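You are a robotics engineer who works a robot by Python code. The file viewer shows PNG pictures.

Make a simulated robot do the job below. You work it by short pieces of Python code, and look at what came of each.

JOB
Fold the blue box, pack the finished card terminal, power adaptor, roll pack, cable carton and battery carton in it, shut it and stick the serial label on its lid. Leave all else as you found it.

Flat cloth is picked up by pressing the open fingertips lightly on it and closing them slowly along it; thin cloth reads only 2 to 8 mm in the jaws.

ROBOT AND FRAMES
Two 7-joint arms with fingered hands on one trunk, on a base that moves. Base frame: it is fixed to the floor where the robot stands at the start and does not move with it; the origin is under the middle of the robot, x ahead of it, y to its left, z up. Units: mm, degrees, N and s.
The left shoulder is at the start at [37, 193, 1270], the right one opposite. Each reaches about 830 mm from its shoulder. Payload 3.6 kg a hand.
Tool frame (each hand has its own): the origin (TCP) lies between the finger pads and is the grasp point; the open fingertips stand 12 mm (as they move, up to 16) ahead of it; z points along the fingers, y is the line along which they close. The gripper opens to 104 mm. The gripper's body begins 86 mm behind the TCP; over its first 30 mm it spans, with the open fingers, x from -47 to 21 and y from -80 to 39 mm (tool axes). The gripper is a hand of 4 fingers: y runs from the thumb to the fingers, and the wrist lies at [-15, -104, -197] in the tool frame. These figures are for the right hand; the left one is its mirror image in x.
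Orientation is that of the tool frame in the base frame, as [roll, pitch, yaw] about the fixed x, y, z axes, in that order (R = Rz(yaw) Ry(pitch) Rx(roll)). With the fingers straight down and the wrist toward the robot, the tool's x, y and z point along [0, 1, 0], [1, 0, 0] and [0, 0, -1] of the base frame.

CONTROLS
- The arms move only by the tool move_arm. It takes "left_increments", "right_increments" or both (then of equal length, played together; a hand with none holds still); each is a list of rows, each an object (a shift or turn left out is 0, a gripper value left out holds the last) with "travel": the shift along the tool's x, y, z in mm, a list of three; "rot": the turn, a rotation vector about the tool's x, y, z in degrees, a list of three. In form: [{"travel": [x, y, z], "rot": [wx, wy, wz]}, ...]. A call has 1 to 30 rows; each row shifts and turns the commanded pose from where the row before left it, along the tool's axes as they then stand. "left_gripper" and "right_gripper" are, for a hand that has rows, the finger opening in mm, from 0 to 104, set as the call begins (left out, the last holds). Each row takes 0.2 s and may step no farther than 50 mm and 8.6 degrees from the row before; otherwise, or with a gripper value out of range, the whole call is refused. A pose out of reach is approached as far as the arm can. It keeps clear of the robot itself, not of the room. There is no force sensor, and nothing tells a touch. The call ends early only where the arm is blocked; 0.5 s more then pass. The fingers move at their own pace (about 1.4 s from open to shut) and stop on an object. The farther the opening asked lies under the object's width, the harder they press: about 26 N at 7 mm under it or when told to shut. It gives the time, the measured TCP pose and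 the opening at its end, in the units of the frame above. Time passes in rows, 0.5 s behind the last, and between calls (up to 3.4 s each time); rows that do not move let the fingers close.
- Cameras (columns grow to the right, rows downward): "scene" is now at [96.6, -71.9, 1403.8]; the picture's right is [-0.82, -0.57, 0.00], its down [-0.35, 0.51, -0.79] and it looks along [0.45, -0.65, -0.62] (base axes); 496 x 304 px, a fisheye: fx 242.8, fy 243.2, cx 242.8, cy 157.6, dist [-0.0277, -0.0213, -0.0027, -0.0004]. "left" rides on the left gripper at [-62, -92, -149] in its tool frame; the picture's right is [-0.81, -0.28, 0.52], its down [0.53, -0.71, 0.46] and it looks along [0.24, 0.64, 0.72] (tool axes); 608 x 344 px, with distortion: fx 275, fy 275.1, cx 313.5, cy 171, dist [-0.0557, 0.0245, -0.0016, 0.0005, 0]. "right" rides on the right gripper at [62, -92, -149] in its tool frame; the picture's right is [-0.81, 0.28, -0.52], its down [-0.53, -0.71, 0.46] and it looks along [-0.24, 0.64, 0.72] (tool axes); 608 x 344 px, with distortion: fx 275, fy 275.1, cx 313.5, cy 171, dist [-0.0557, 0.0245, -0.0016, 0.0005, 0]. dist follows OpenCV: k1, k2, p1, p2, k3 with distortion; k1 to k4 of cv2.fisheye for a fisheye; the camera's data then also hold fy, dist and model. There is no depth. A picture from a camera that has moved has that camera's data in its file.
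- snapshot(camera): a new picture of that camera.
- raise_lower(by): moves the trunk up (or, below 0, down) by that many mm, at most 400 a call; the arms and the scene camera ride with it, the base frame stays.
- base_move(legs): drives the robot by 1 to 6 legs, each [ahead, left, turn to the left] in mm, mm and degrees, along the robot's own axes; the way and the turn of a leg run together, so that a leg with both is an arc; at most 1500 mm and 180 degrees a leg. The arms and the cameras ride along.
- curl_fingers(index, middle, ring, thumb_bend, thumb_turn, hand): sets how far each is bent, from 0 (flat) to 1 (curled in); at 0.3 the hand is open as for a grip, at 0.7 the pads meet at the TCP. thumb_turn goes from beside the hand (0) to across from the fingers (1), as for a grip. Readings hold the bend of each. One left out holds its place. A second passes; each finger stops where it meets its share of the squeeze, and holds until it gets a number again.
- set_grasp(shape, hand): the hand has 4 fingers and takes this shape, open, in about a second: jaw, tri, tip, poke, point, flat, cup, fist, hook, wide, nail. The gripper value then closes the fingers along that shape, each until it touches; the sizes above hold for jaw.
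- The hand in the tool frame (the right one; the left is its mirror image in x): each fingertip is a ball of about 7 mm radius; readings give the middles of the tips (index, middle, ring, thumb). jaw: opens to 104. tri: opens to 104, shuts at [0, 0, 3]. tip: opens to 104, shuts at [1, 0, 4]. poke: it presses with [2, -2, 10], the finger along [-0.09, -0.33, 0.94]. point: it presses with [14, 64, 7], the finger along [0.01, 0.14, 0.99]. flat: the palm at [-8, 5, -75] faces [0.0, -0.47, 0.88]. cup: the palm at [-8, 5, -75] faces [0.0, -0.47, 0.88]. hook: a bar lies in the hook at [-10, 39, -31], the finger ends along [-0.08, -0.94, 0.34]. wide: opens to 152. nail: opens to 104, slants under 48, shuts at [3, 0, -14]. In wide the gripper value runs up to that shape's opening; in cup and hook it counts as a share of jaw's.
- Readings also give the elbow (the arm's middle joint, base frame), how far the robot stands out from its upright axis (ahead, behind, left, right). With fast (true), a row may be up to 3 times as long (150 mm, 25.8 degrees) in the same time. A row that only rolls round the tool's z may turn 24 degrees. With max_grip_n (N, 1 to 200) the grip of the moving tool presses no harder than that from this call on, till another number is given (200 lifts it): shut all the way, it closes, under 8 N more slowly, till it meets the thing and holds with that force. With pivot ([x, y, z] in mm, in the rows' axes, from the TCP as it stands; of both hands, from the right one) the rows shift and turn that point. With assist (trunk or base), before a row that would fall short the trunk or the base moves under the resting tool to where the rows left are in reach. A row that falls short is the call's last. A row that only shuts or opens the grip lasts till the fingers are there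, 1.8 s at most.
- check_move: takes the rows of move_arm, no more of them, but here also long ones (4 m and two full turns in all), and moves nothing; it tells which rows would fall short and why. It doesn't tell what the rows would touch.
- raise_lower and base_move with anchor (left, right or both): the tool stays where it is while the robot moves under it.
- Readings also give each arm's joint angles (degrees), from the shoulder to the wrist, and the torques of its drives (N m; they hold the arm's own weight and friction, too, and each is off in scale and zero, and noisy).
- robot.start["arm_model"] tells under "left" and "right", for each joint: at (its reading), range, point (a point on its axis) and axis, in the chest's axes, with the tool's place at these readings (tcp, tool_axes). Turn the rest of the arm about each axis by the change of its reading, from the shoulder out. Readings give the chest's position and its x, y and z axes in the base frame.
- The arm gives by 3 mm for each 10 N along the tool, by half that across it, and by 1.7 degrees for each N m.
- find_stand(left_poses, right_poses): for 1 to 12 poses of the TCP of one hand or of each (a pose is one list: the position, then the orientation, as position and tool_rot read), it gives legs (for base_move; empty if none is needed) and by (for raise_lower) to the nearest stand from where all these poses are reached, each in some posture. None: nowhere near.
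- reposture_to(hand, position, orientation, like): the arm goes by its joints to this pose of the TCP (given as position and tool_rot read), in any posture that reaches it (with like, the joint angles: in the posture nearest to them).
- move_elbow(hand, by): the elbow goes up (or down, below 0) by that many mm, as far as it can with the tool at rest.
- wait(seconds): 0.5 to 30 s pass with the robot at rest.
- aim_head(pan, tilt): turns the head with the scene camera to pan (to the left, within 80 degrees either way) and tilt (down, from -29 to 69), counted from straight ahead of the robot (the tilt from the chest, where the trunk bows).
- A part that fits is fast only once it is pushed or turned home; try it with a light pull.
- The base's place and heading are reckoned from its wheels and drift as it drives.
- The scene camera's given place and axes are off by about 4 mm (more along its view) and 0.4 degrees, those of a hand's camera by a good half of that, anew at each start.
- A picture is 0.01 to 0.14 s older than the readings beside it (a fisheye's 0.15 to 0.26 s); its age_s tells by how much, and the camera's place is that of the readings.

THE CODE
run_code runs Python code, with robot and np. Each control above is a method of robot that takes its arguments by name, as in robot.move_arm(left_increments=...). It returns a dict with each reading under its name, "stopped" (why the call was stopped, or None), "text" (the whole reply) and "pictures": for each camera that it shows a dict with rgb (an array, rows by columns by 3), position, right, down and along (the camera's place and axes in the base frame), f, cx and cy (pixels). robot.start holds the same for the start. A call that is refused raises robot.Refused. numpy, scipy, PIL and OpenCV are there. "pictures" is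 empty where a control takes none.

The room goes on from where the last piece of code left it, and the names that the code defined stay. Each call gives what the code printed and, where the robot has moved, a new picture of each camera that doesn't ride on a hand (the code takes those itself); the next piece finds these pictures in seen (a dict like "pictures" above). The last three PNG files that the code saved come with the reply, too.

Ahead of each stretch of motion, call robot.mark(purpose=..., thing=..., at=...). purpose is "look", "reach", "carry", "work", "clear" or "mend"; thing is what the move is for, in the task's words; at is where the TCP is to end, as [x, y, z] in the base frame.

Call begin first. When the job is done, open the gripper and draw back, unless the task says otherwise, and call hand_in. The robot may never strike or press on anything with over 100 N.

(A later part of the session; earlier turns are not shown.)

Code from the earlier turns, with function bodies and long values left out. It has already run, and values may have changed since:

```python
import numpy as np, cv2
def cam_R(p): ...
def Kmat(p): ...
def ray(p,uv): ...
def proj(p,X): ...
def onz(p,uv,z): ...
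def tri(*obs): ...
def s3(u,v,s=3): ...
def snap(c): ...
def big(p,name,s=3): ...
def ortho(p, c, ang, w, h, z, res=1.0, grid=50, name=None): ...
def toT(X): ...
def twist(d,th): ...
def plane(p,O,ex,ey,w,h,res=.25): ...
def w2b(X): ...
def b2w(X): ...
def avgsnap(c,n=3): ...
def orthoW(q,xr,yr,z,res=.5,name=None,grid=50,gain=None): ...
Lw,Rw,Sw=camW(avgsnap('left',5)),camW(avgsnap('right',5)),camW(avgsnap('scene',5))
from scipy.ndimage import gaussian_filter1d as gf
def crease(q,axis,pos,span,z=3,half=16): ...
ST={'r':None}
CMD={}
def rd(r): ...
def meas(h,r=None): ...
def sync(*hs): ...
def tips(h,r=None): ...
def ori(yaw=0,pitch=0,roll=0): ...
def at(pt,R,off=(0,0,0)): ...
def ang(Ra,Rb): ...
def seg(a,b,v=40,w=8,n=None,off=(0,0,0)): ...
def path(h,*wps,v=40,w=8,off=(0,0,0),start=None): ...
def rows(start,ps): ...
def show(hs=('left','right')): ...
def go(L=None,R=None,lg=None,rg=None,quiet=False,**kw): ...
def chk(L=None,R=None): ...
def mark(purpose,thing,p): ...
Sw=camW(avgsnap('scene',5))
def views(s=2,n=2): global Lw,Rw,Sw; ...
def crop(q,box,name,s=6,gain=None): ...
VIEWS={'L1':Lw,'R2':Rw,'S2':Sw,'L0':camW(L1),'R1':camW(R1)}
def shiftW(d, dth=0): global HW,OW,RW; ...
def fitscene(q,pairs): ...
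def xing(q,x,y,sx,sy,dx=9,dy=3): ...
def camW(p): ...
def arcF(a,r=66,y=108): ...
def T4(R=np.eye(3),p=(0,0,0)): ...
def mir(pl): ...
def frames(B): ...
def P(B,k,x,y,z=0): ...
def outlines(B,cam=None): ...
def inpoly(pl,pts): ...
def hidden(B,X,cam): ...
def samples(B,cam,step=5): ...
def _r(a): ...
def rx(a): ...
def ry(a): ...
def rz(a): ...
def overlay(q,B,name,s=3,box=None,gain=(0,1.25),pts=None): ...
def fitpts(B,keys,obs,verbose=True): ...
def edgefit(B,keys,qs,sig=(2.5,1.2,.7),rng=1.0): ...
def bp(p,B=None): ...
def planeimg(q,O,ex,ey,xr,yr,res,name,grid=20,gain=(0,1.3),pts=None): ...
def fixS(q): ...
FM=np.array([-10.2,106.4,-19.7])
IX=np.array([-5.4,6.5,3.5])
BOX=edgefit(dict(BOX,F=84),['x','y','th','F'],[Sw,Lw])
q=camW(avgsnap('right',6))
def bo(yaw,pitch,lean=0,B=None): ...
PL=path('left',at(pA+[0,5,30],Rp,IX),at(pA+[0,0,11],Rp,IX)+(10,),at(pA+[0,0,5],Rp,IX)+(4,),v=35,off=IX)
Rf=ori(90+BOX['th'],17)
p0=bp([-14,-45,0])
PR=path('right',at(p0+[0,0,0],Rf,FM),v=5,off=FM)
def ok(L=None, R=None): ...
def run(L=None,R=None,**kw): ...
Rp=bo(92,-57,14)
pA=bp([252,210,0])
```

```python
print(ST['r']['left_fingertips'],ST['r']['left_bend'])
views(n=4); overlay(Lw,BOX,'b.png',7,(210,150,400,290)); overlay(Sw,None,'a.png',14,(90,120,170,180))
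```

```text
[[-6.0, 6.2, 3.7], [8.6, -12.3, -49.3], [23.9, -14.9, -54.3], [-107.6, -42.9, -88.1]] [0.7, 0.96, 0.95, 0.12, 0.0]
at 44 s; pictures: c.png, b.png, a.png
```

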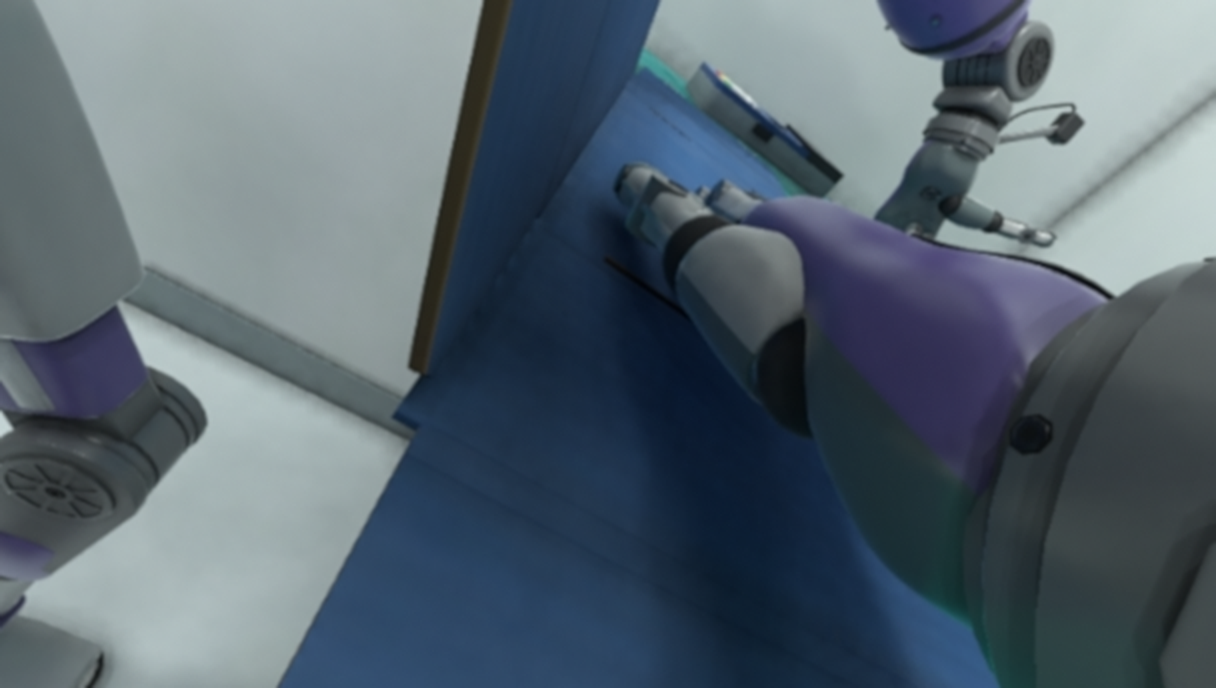

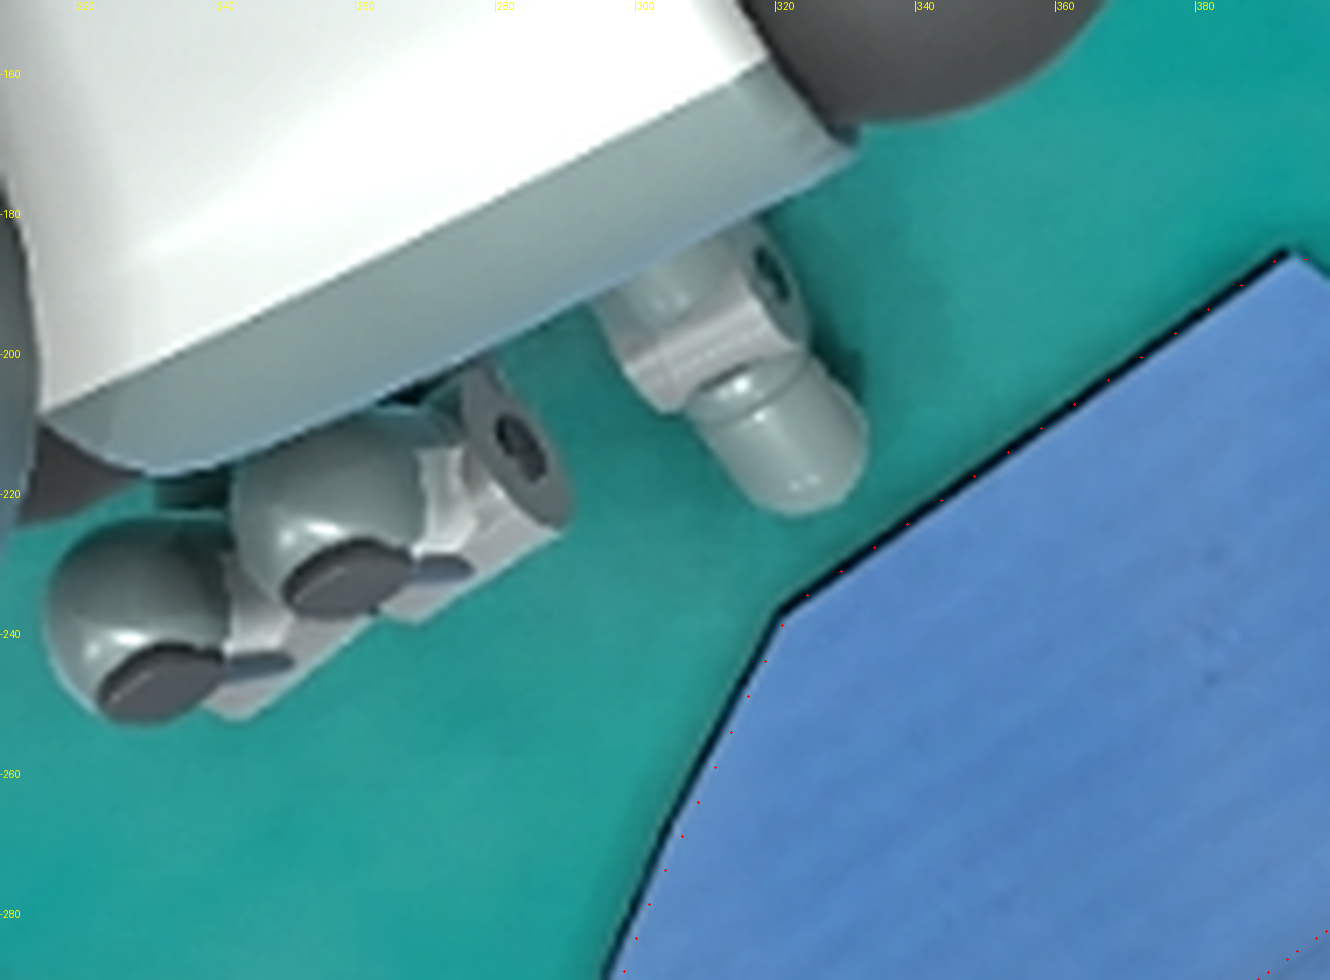

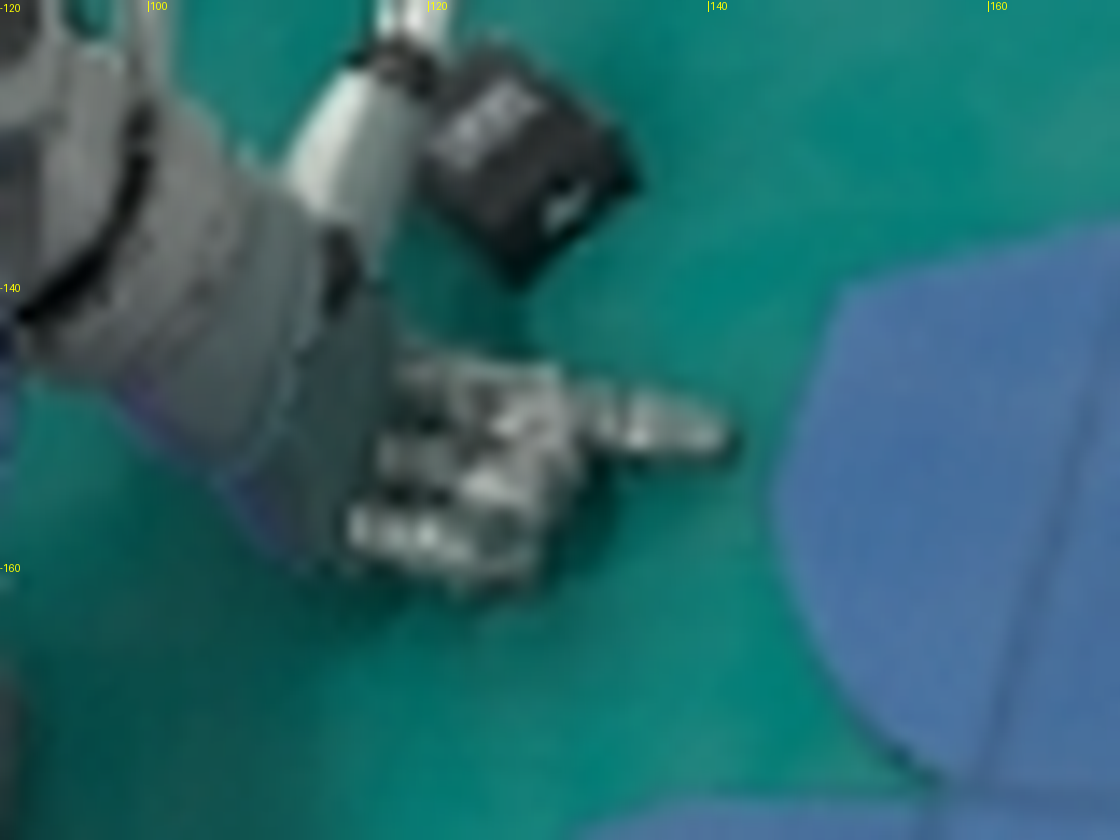

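```python
Rp=bo(92,-52,12)
mark('work','blue box',at(bp([252,192,4.5]),Rp,IX)[0])
run(path('left',at(bp([252,207,4.5]),Rp,IX),at(bp([252,192,4.5]),Rp,IX)+(4,),w=6,off=IX)); print(ST['r']['left_fingertips'])
views(n=3); overlay(Lw,BOX,'b.png',7,(230,150,420,290)); overlay(Sw,BOX,'a.png',4,(40,50,400,304))
```

```text
left tcp [209.1 144.3  13.5] meas-cmd [1.4 4.3 3. ] rot err 0.5 open 131.1 elbow [-118.7  226.9  254.5] 
   tips [[217.3, 144.8, 6.2], [195.7, 178.7, 50.5], [181.4, 182.4, 52.5], [300.8, 174.4, 122.4]] 
   q [55.2, 31.6, -19.3, 50.8, 53.6, -76.3, 78.2] tau [13.24, 1.46, 3.32, 2.18, 0.71, -0.7, 0.01]
[[-6.3, 8.0, 4.1], [9.9, -11.9, -49.9], [23.9, -14.9, -54.3], [-107.6, -42.9, -88.1]]
at 46 s; pictures: scene, c.png, b.png, a.png
```

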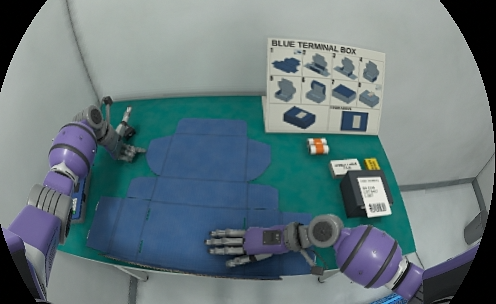

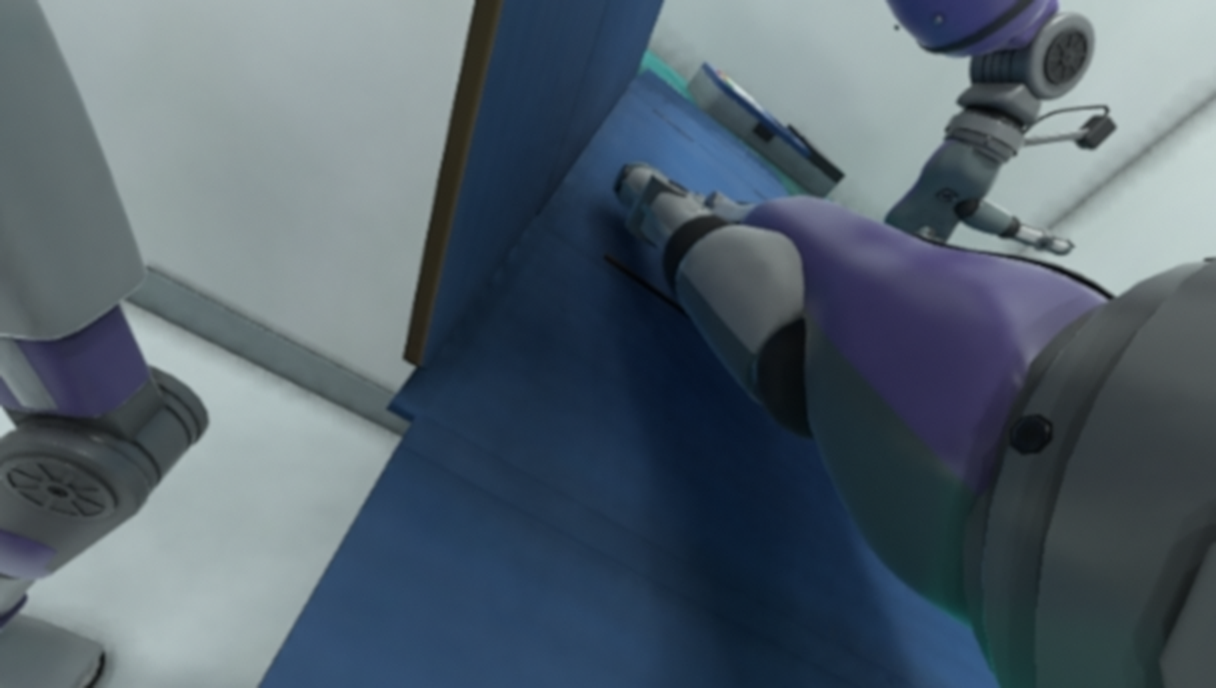

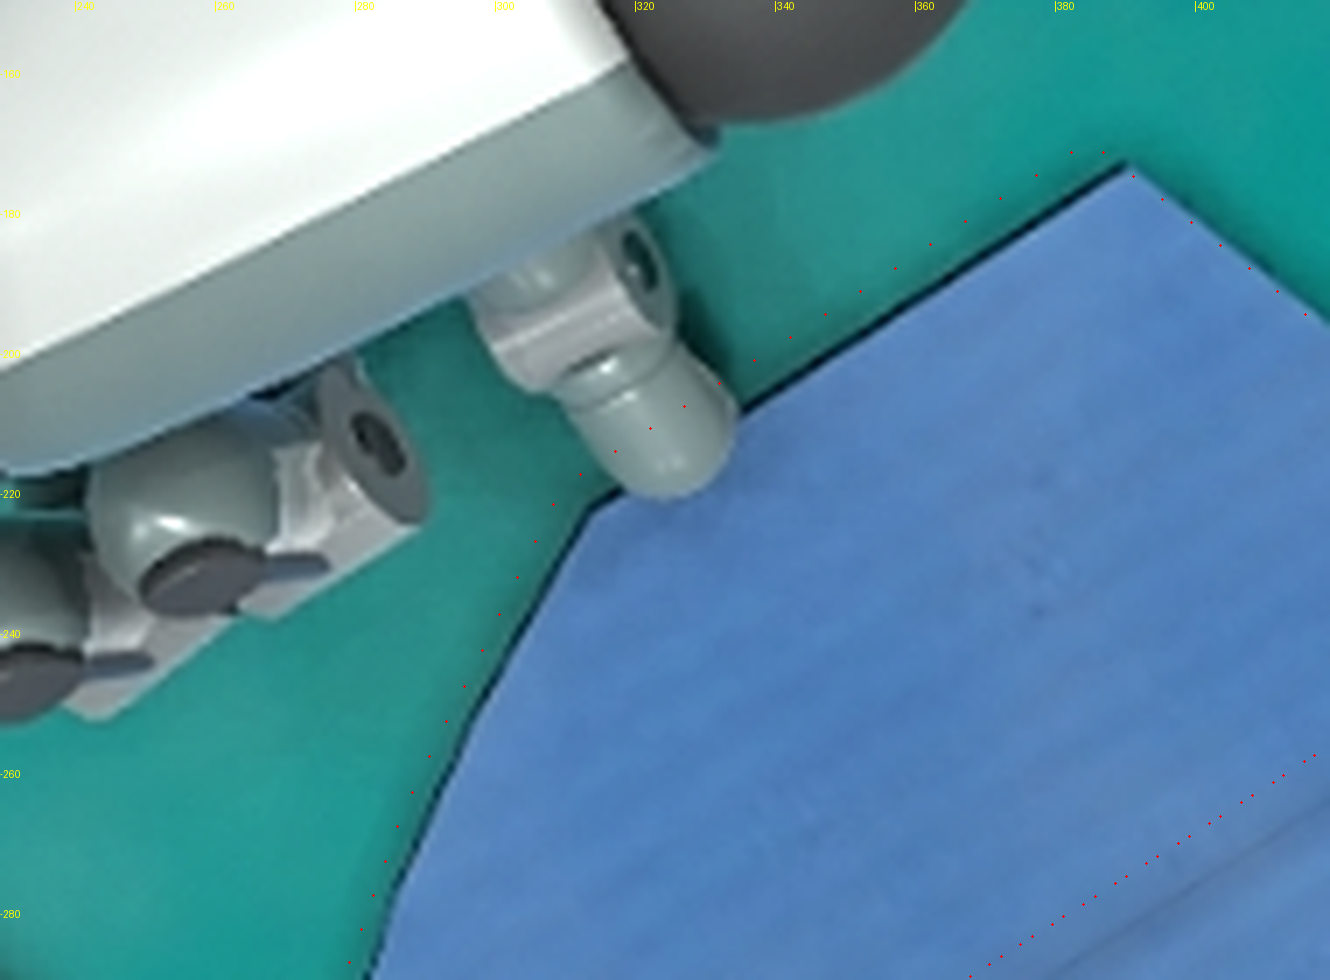

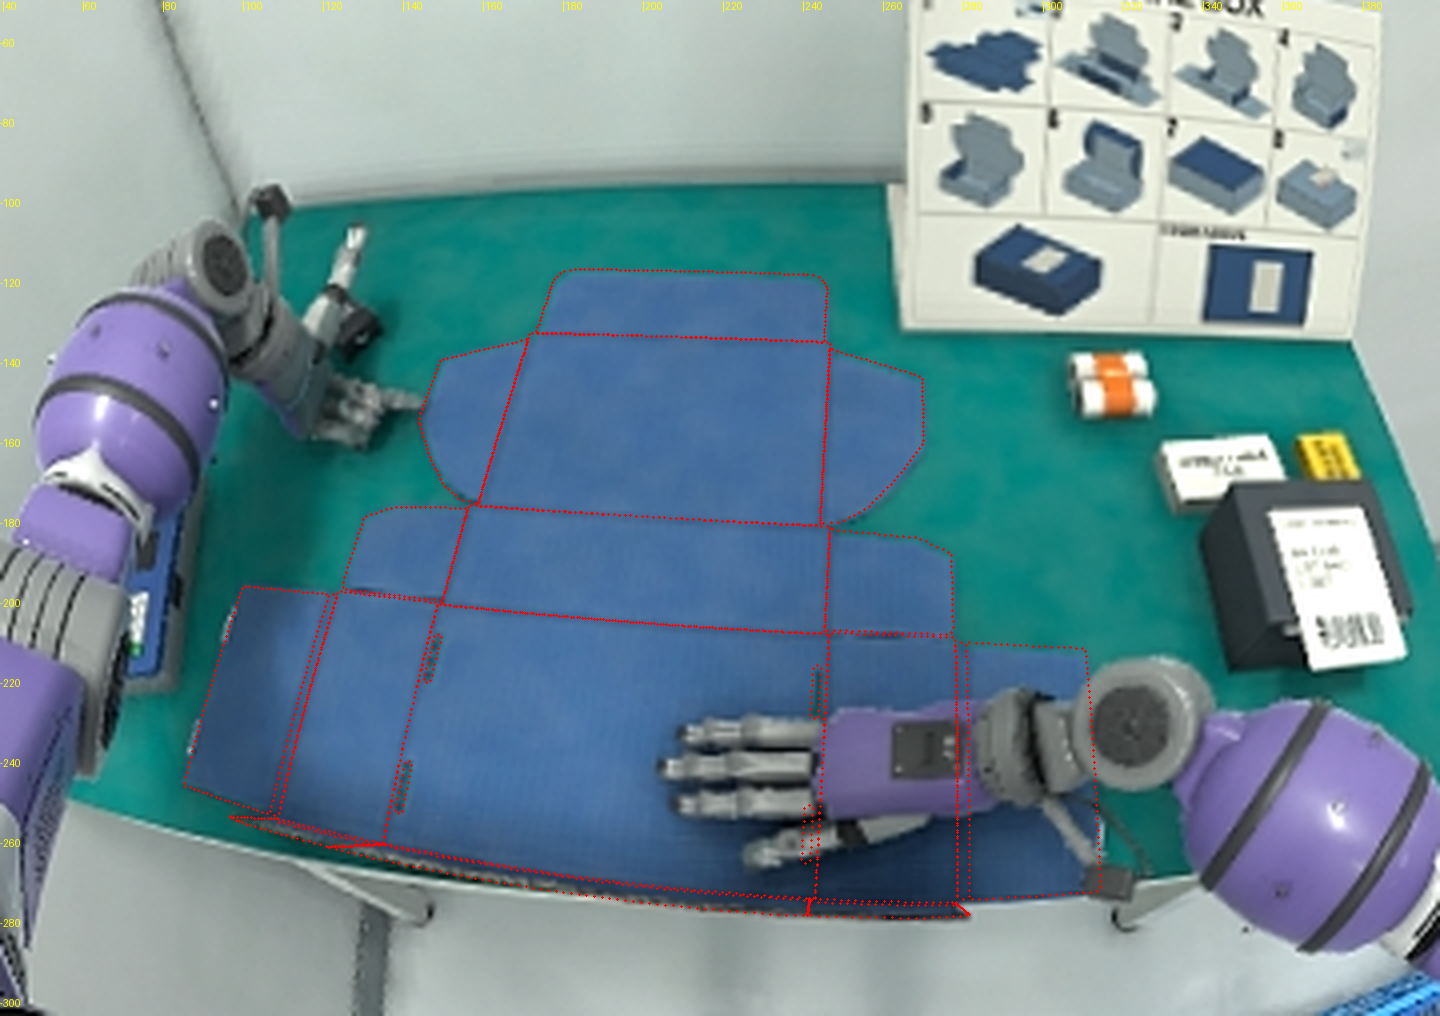

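```python
PL=[at(bp([252,191.5,8]),bo(92,-52,12),IX),at(bp([252,191,12]),bo(92,-53,12),IX),at(bp([252,190.3,16]),bo(92,-56,13),IX),at(bp([252,189.3,20]),bo(92,-60,14),IX)]
run(PL); print(ST['r']['left_fingertips'])
views(n=3); overlay(Lw,BOX,'b.png',7,(230,150,420,290)); overlay(Sw,BOX,'a.png',4,(40,50,400,304))
```

```text
left tcp [207.3 138.9  25.8] meas-cmd [ 0.3  0.5 -0.1] rot err 0.3 open 127.8 elbow [-115.5  228.7  256.5] 
   tips [[214.7, 136.8, 23.0], [194.8, 176.9, 57.3], [180.8, 183.0, 58.7], [299.3, 180.7, 130.6]] 
   q [56.2, 31.3, -15.5, 45.7, 60.4, -77.5, 70.1] tau [18.44, 4.68, 5.13, 3.81, 0.67, -0.1, 0.25]
[[-6.7, 3.5, 3.1], [9.9, -12.6, -48.4], [23.9, -14.9, -54.3], [-107.6, -42.9, -88.1]]
at 48 s; pictures: scene, c.png, b.png, a.png
```

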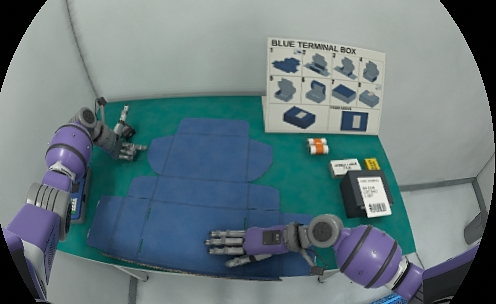

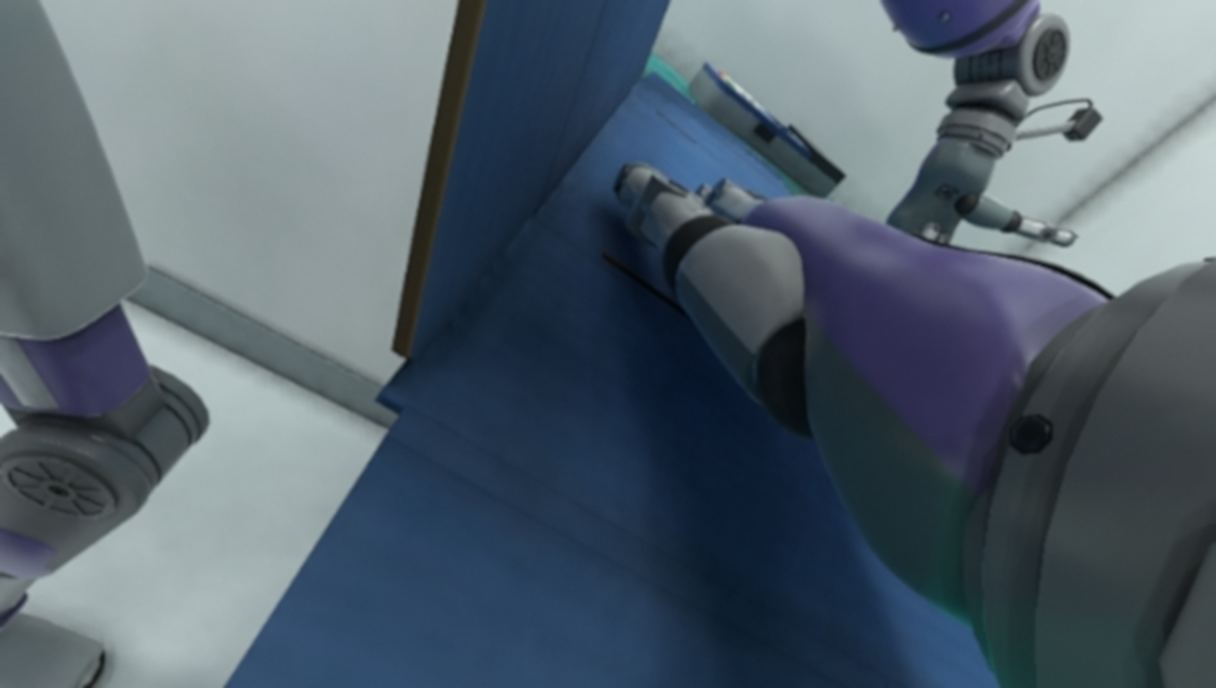

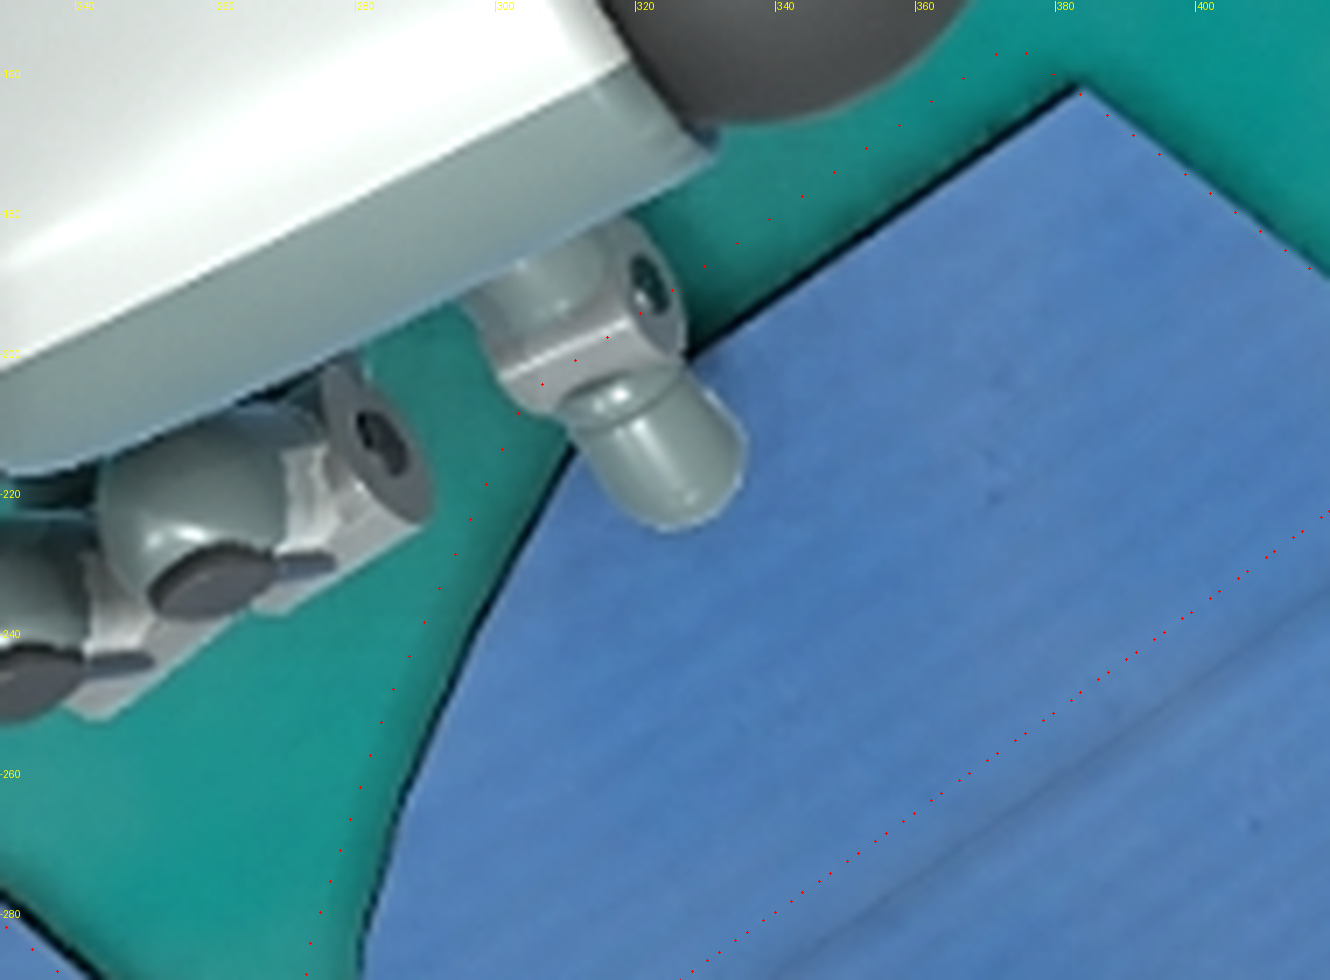

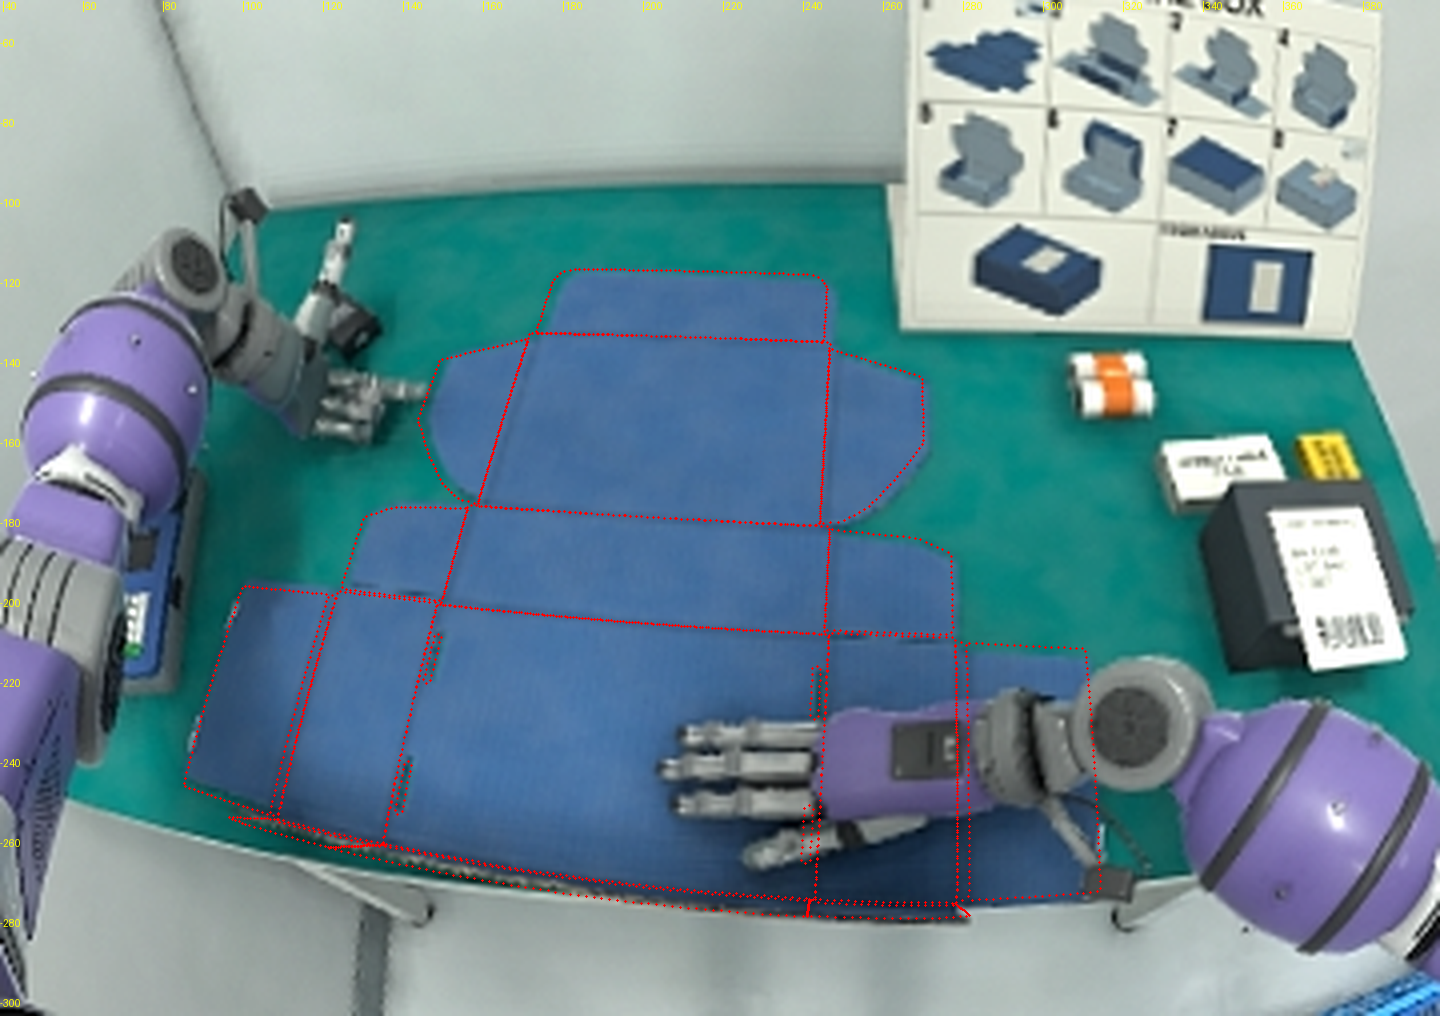

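```python
BOX=edgefit(BOX,['x','y','th','F','DL'],[Sw,Lw],sig=(2.5,1.2,.7))
def edgepts(q,ys,xr=(-215,-110),z=0):
    out=[]
    for y in ys:
        im,xs,_=orthoW(q,xr,(y-4,y+4),z,.25); g=(im[...,1].astype(float)-im[...,0]).mean(1); d=np.gradient(gf(g,3)); i=np.argmin(d); out.append((y,round(xs[i],1),round(d[i],1)))
    return out
print(edgepts(VIEWS['S3'],[-300,-250,-150,300,350,400])); print(edgepts(Sw,[-330,200,250,300,350]))
print(edgepts(VIEWS['L3'],[-150,-100,-50,-20],xr=(-215,-174)))
```

```text
{'x': -69.3, 'y': -4.4, 'th': -11.6, 'F': 74.5, 'DL': 1.6}
[(-300, np.float64(-200.5), np.float64(-2.0)), (-250, np.float64(-195.2), np.float64(-2.0)), (-150, np.float64(-182.0), np.float64(-1.8)), (300, np.float64(-127.2), np.float64(-2.4)), (350, np.float64(-120.0), np.float64(-2.3)), (400, np.float64(-115.2), np.float64(-2.3))]
[(-330, np.float64(-204.5), np.float64(-1.7)), (200, np.float64(-138.2), np.float64(-1.3)), (250, np.float64(-132.8), np.float64(-1.9)), (300, np.float64(-127.2), np.float64(-2.0)), (350, np.float64(-122.0), np.float64(-2.5))]
[(-150, np.float64(-188.5), np.float64(-1.9)), (-100, np.float64(-182.8), np.float64(-2.0)), (-50, np.float64(-176.5), np.float64(-2.2)), (-20, np.float64(-175.2), np.float64(-1.6))]
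at 48 s; pictures: none, as the robot has not moved
```

```python
FT=np.array([40.1,57.1,-47.0])
B2=dict(BOX,x=-111,y=-12,th=-6.9)
def lerpB(A,B,t): return {k:A[k]+(B[k]-A[k])*t for k in A}
RT=bo(90,17,33)
PR=path('right',(CMD['right'][0]+[0,0,12],CMD['right'][1]),at(bp([-74,-97,14]),RT,FT),v=14,off=FT)
PR.append(at(bp([-80,-97,12]),RT,FT))
RL=bo(92,-44,8)
PL=path('left',at(bp([185,192,24]),RL,IX),at(bp([174,184,7]),RL,IX)+(12,),v=25,off=IX)
PL.append(at(bp([169,184,6]),RL,IX))
n=max(len(PL),len(PR)); PL+=[PL[-1]]*(n-len(PL)); PR+=[PR[-1]]*(n-len(PR))
for t in (.15,.35,.6,.85,1):
    b=lerpB(BOX,B2,t); PL.append(at(bp([168,184,6],b),bo(92,-44,8,b),IX)); PR.append(at(bp([-81,-97,12],b),bo(90,17,33,b),FT))
print(len(PL)); mark('mend','blue box',PR[-1][0])
run(PL,PR)
views(); BOX=edgefit(B2,['x','y','th','F'],[Sw,Lw],sig=(4,2,1,.7)); overlay(Sw,BOX,'a.png',4,(40,50,400,304));overlay(Lw,BOX,'b.png',2);overlay(Rw,BOX,'c.png',2)
```

```text
12
left tcp [ 70.8 150.6  11. ] meas-cmd [-0.6  1.8 -1.2] rot err 0.5 open 126.9 elbow [-243.5  308.   225.2] 
   tips [[79.5, 150.2, 8.5], [57.2, 176.7, 52.7], [42.8, 180.5, 56.5], [167.1, 171.9, 117.8]] 
   q [24.6, 45.0, -13.8, 97.3, 49.9, -83.2, 106.4] tau [12.12, 5.81, 6.97, 3.21, 0.26, 0.01, 0.2]
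right tcp [-142.  -147.3  -19. ] meas-cmd [-0.8 -0.  -1.1] rot err 0.5 open 95.8 elbow [-413.2 -495.9  221. ] 
   tips [[-169.3, -58.5, 18.3], [-148.0, -50.1, 29.3], [-131.4, -62.7, 38.7], [-204.3, -99.8, 10.9]] 
   q [9.9, 48.3, -51.5, 118.7, 57.2, -18.0, -77.7] tau [1.16, 5.11, 2.35, 5.0, 0.02, 0.46, 0.1]
{'x': -109.0, 'y': -8.9, 'th': -8.2, 'F': 74.3}
at 51 s; pictures: scene, a.png, b.png, c.png
```

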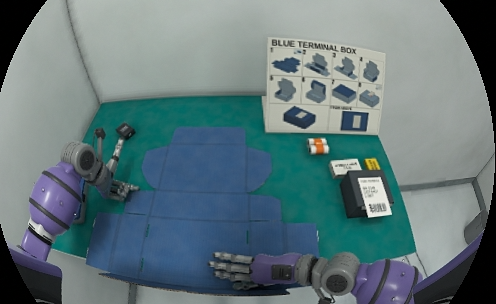

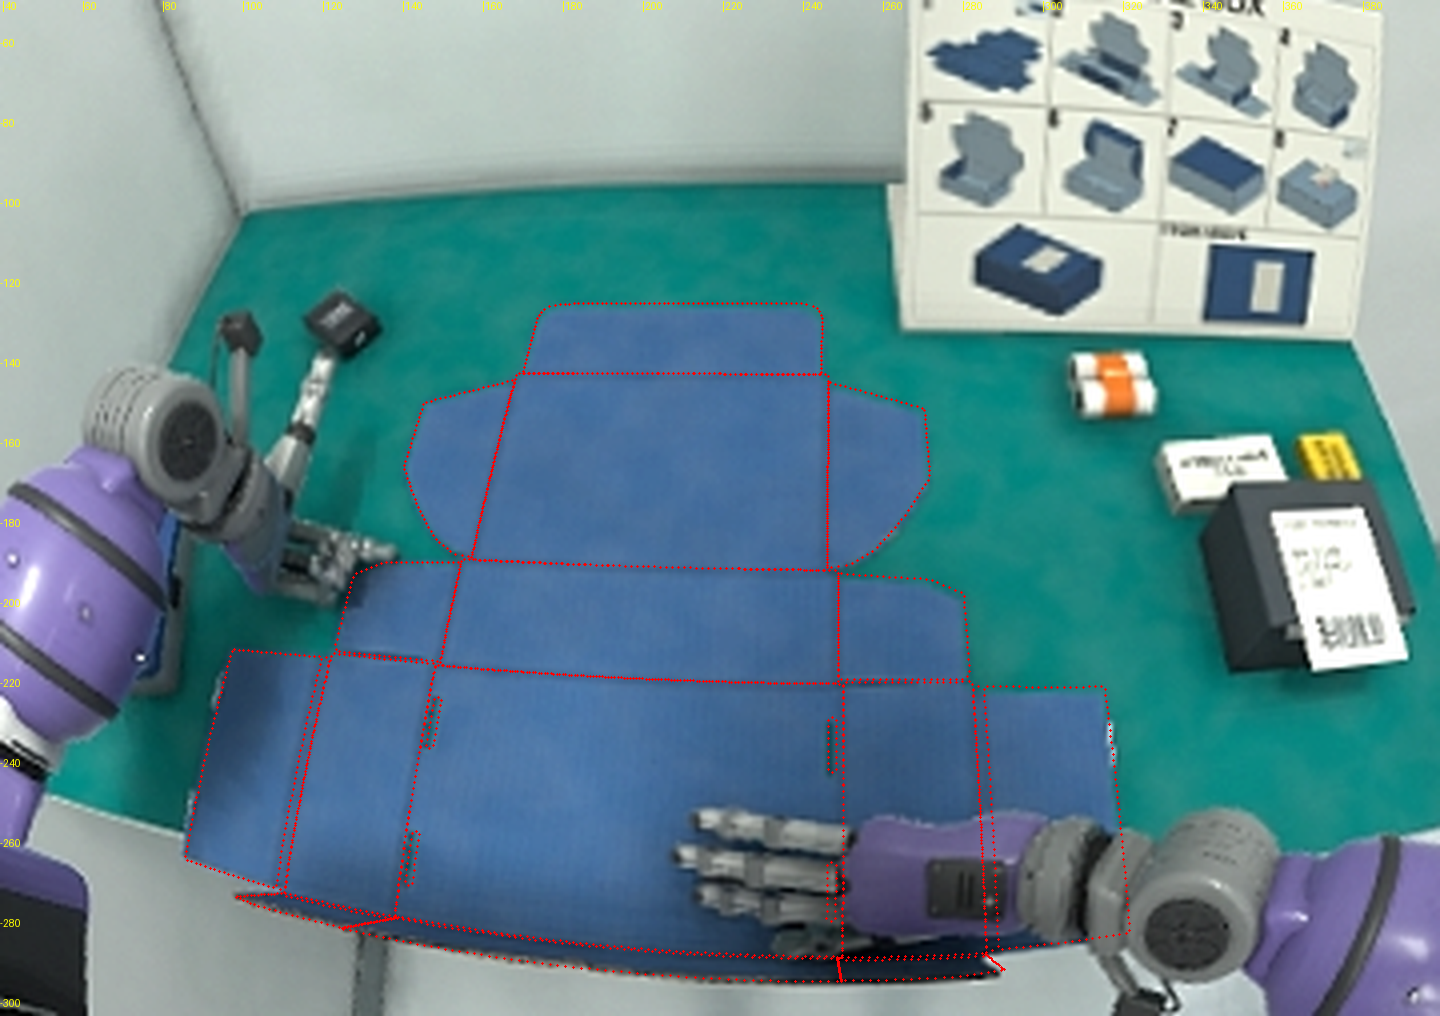

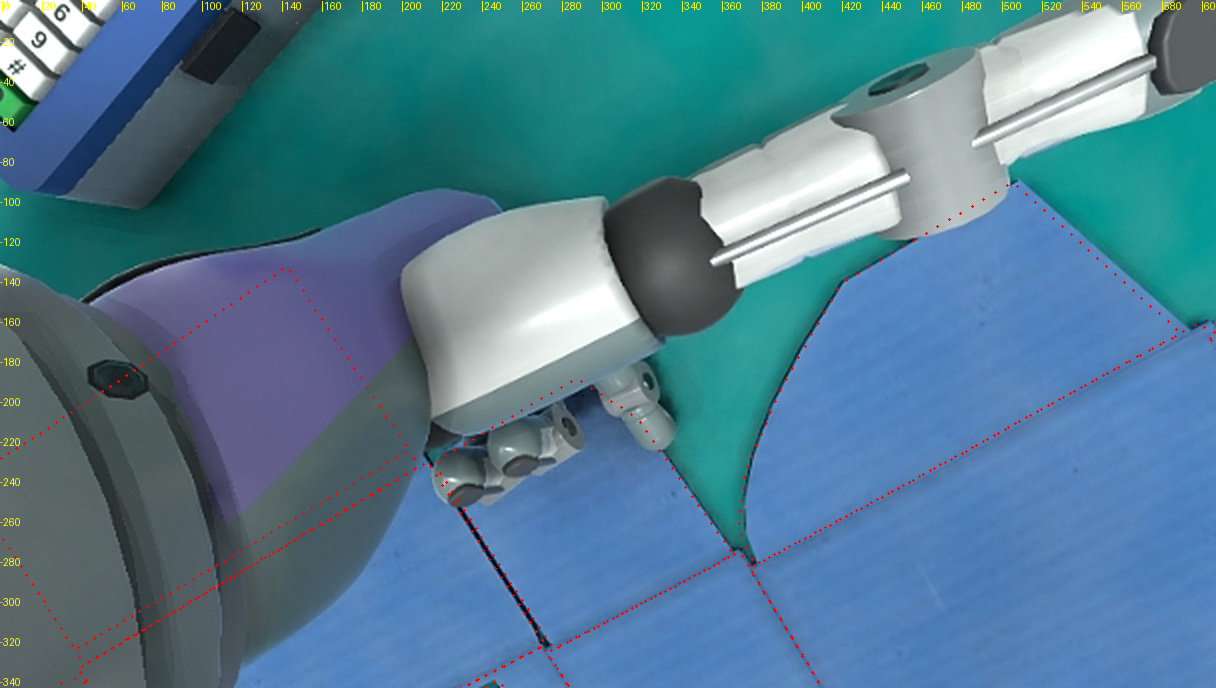

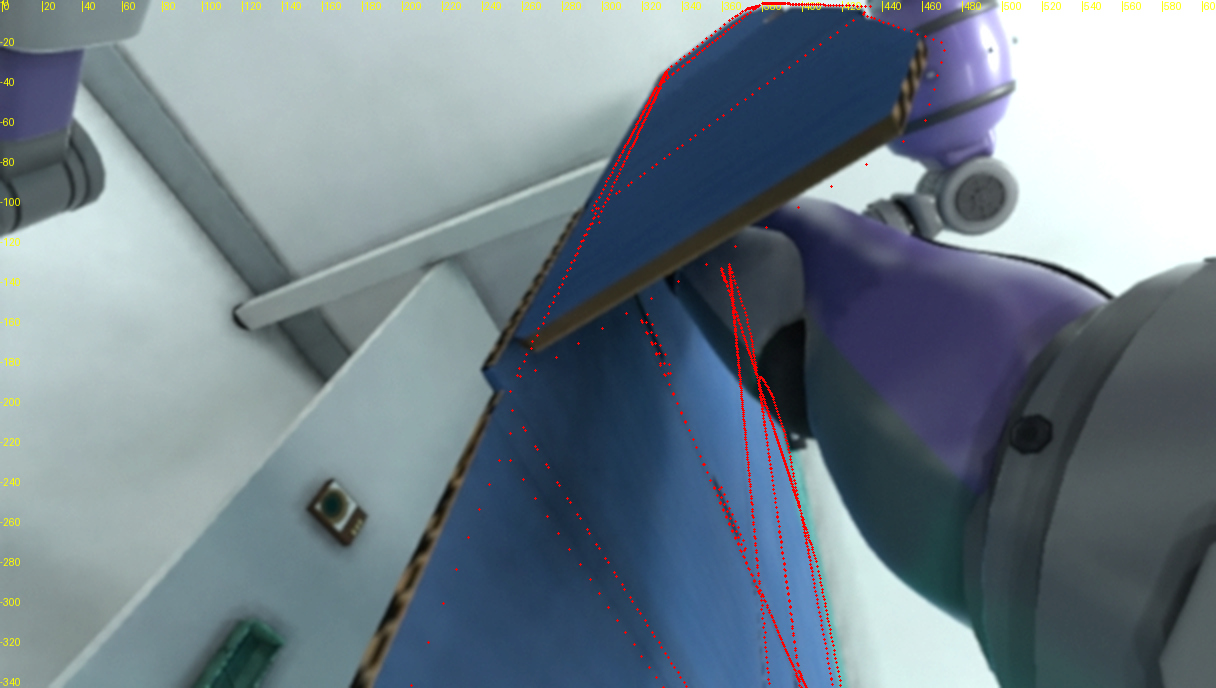

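```python
Rp=bo(92,-50,8)
PL=path('left',at(bp([200,208,13]),bo(92,-46,8),IX),at(bp([250,213,11]),Rp,IX),v=25,off=IX)
c=CMD['right']; PR=[c]*2+[(c[0]+[1,0,-d],c[1]) for d in (4,8,11,13)]
mark('work','blue box',PR[-1][0])
run(PL,PR); print(ST['r']['right_fingertips'])
views(); overlay(Sw,BOX,'a.png',4,(40,50,400,304));overlay(Lw,BOX,'b.png',2);overlay(Rw,BOX,'c.png',2)
```

```text
left tcp [160.7 165.8  17.5] meas-cmd [-1.6  0.3  0.1] rot err 0.5 open 126.9 elbow [-161.2  265.5  241.8] 
   tips [[169.4, 164.9, 14.9], [148.5, 196.3, 56.5], [134.3, 201.0, 60.0], [258.9, 194.3, 120.9]] 
   q [45.4, 38.1, -17.3, 67.4, 54.4, -82.6, 87.9] tau [16.04, 5.45, 6.4, 3.58, 0.33, 0.03, 0.26]
right tcp [-141.9 -144.5  -28.2] meas-cmd [-1.6  2.7  2.7] rot err 1.4 open 95.8 elbow [-407.1 -497.2  221.6] 
   tips [[-169.1, -56.3, 10.5], [-147.7, -48.0, 21.4], [-130.9, -60.7, 30.5], [-203.4, -96.5, 3.7]] 
   q [12.7, 48.4, -55.1, 116.1, 61.2, -15.4, -80.5] tau [1.54, 5.6, 1.25, 3.02, -0.33, 0.21, -0.17]
[[11.7, 96.4, -24.0], [-11.2, 106.4, -19.1], [-31.5, 95.8, -20.5], [39.8, 57.5, -47.1]]
at 53 s; pictures: scene, a.png, b.png, c.png
```

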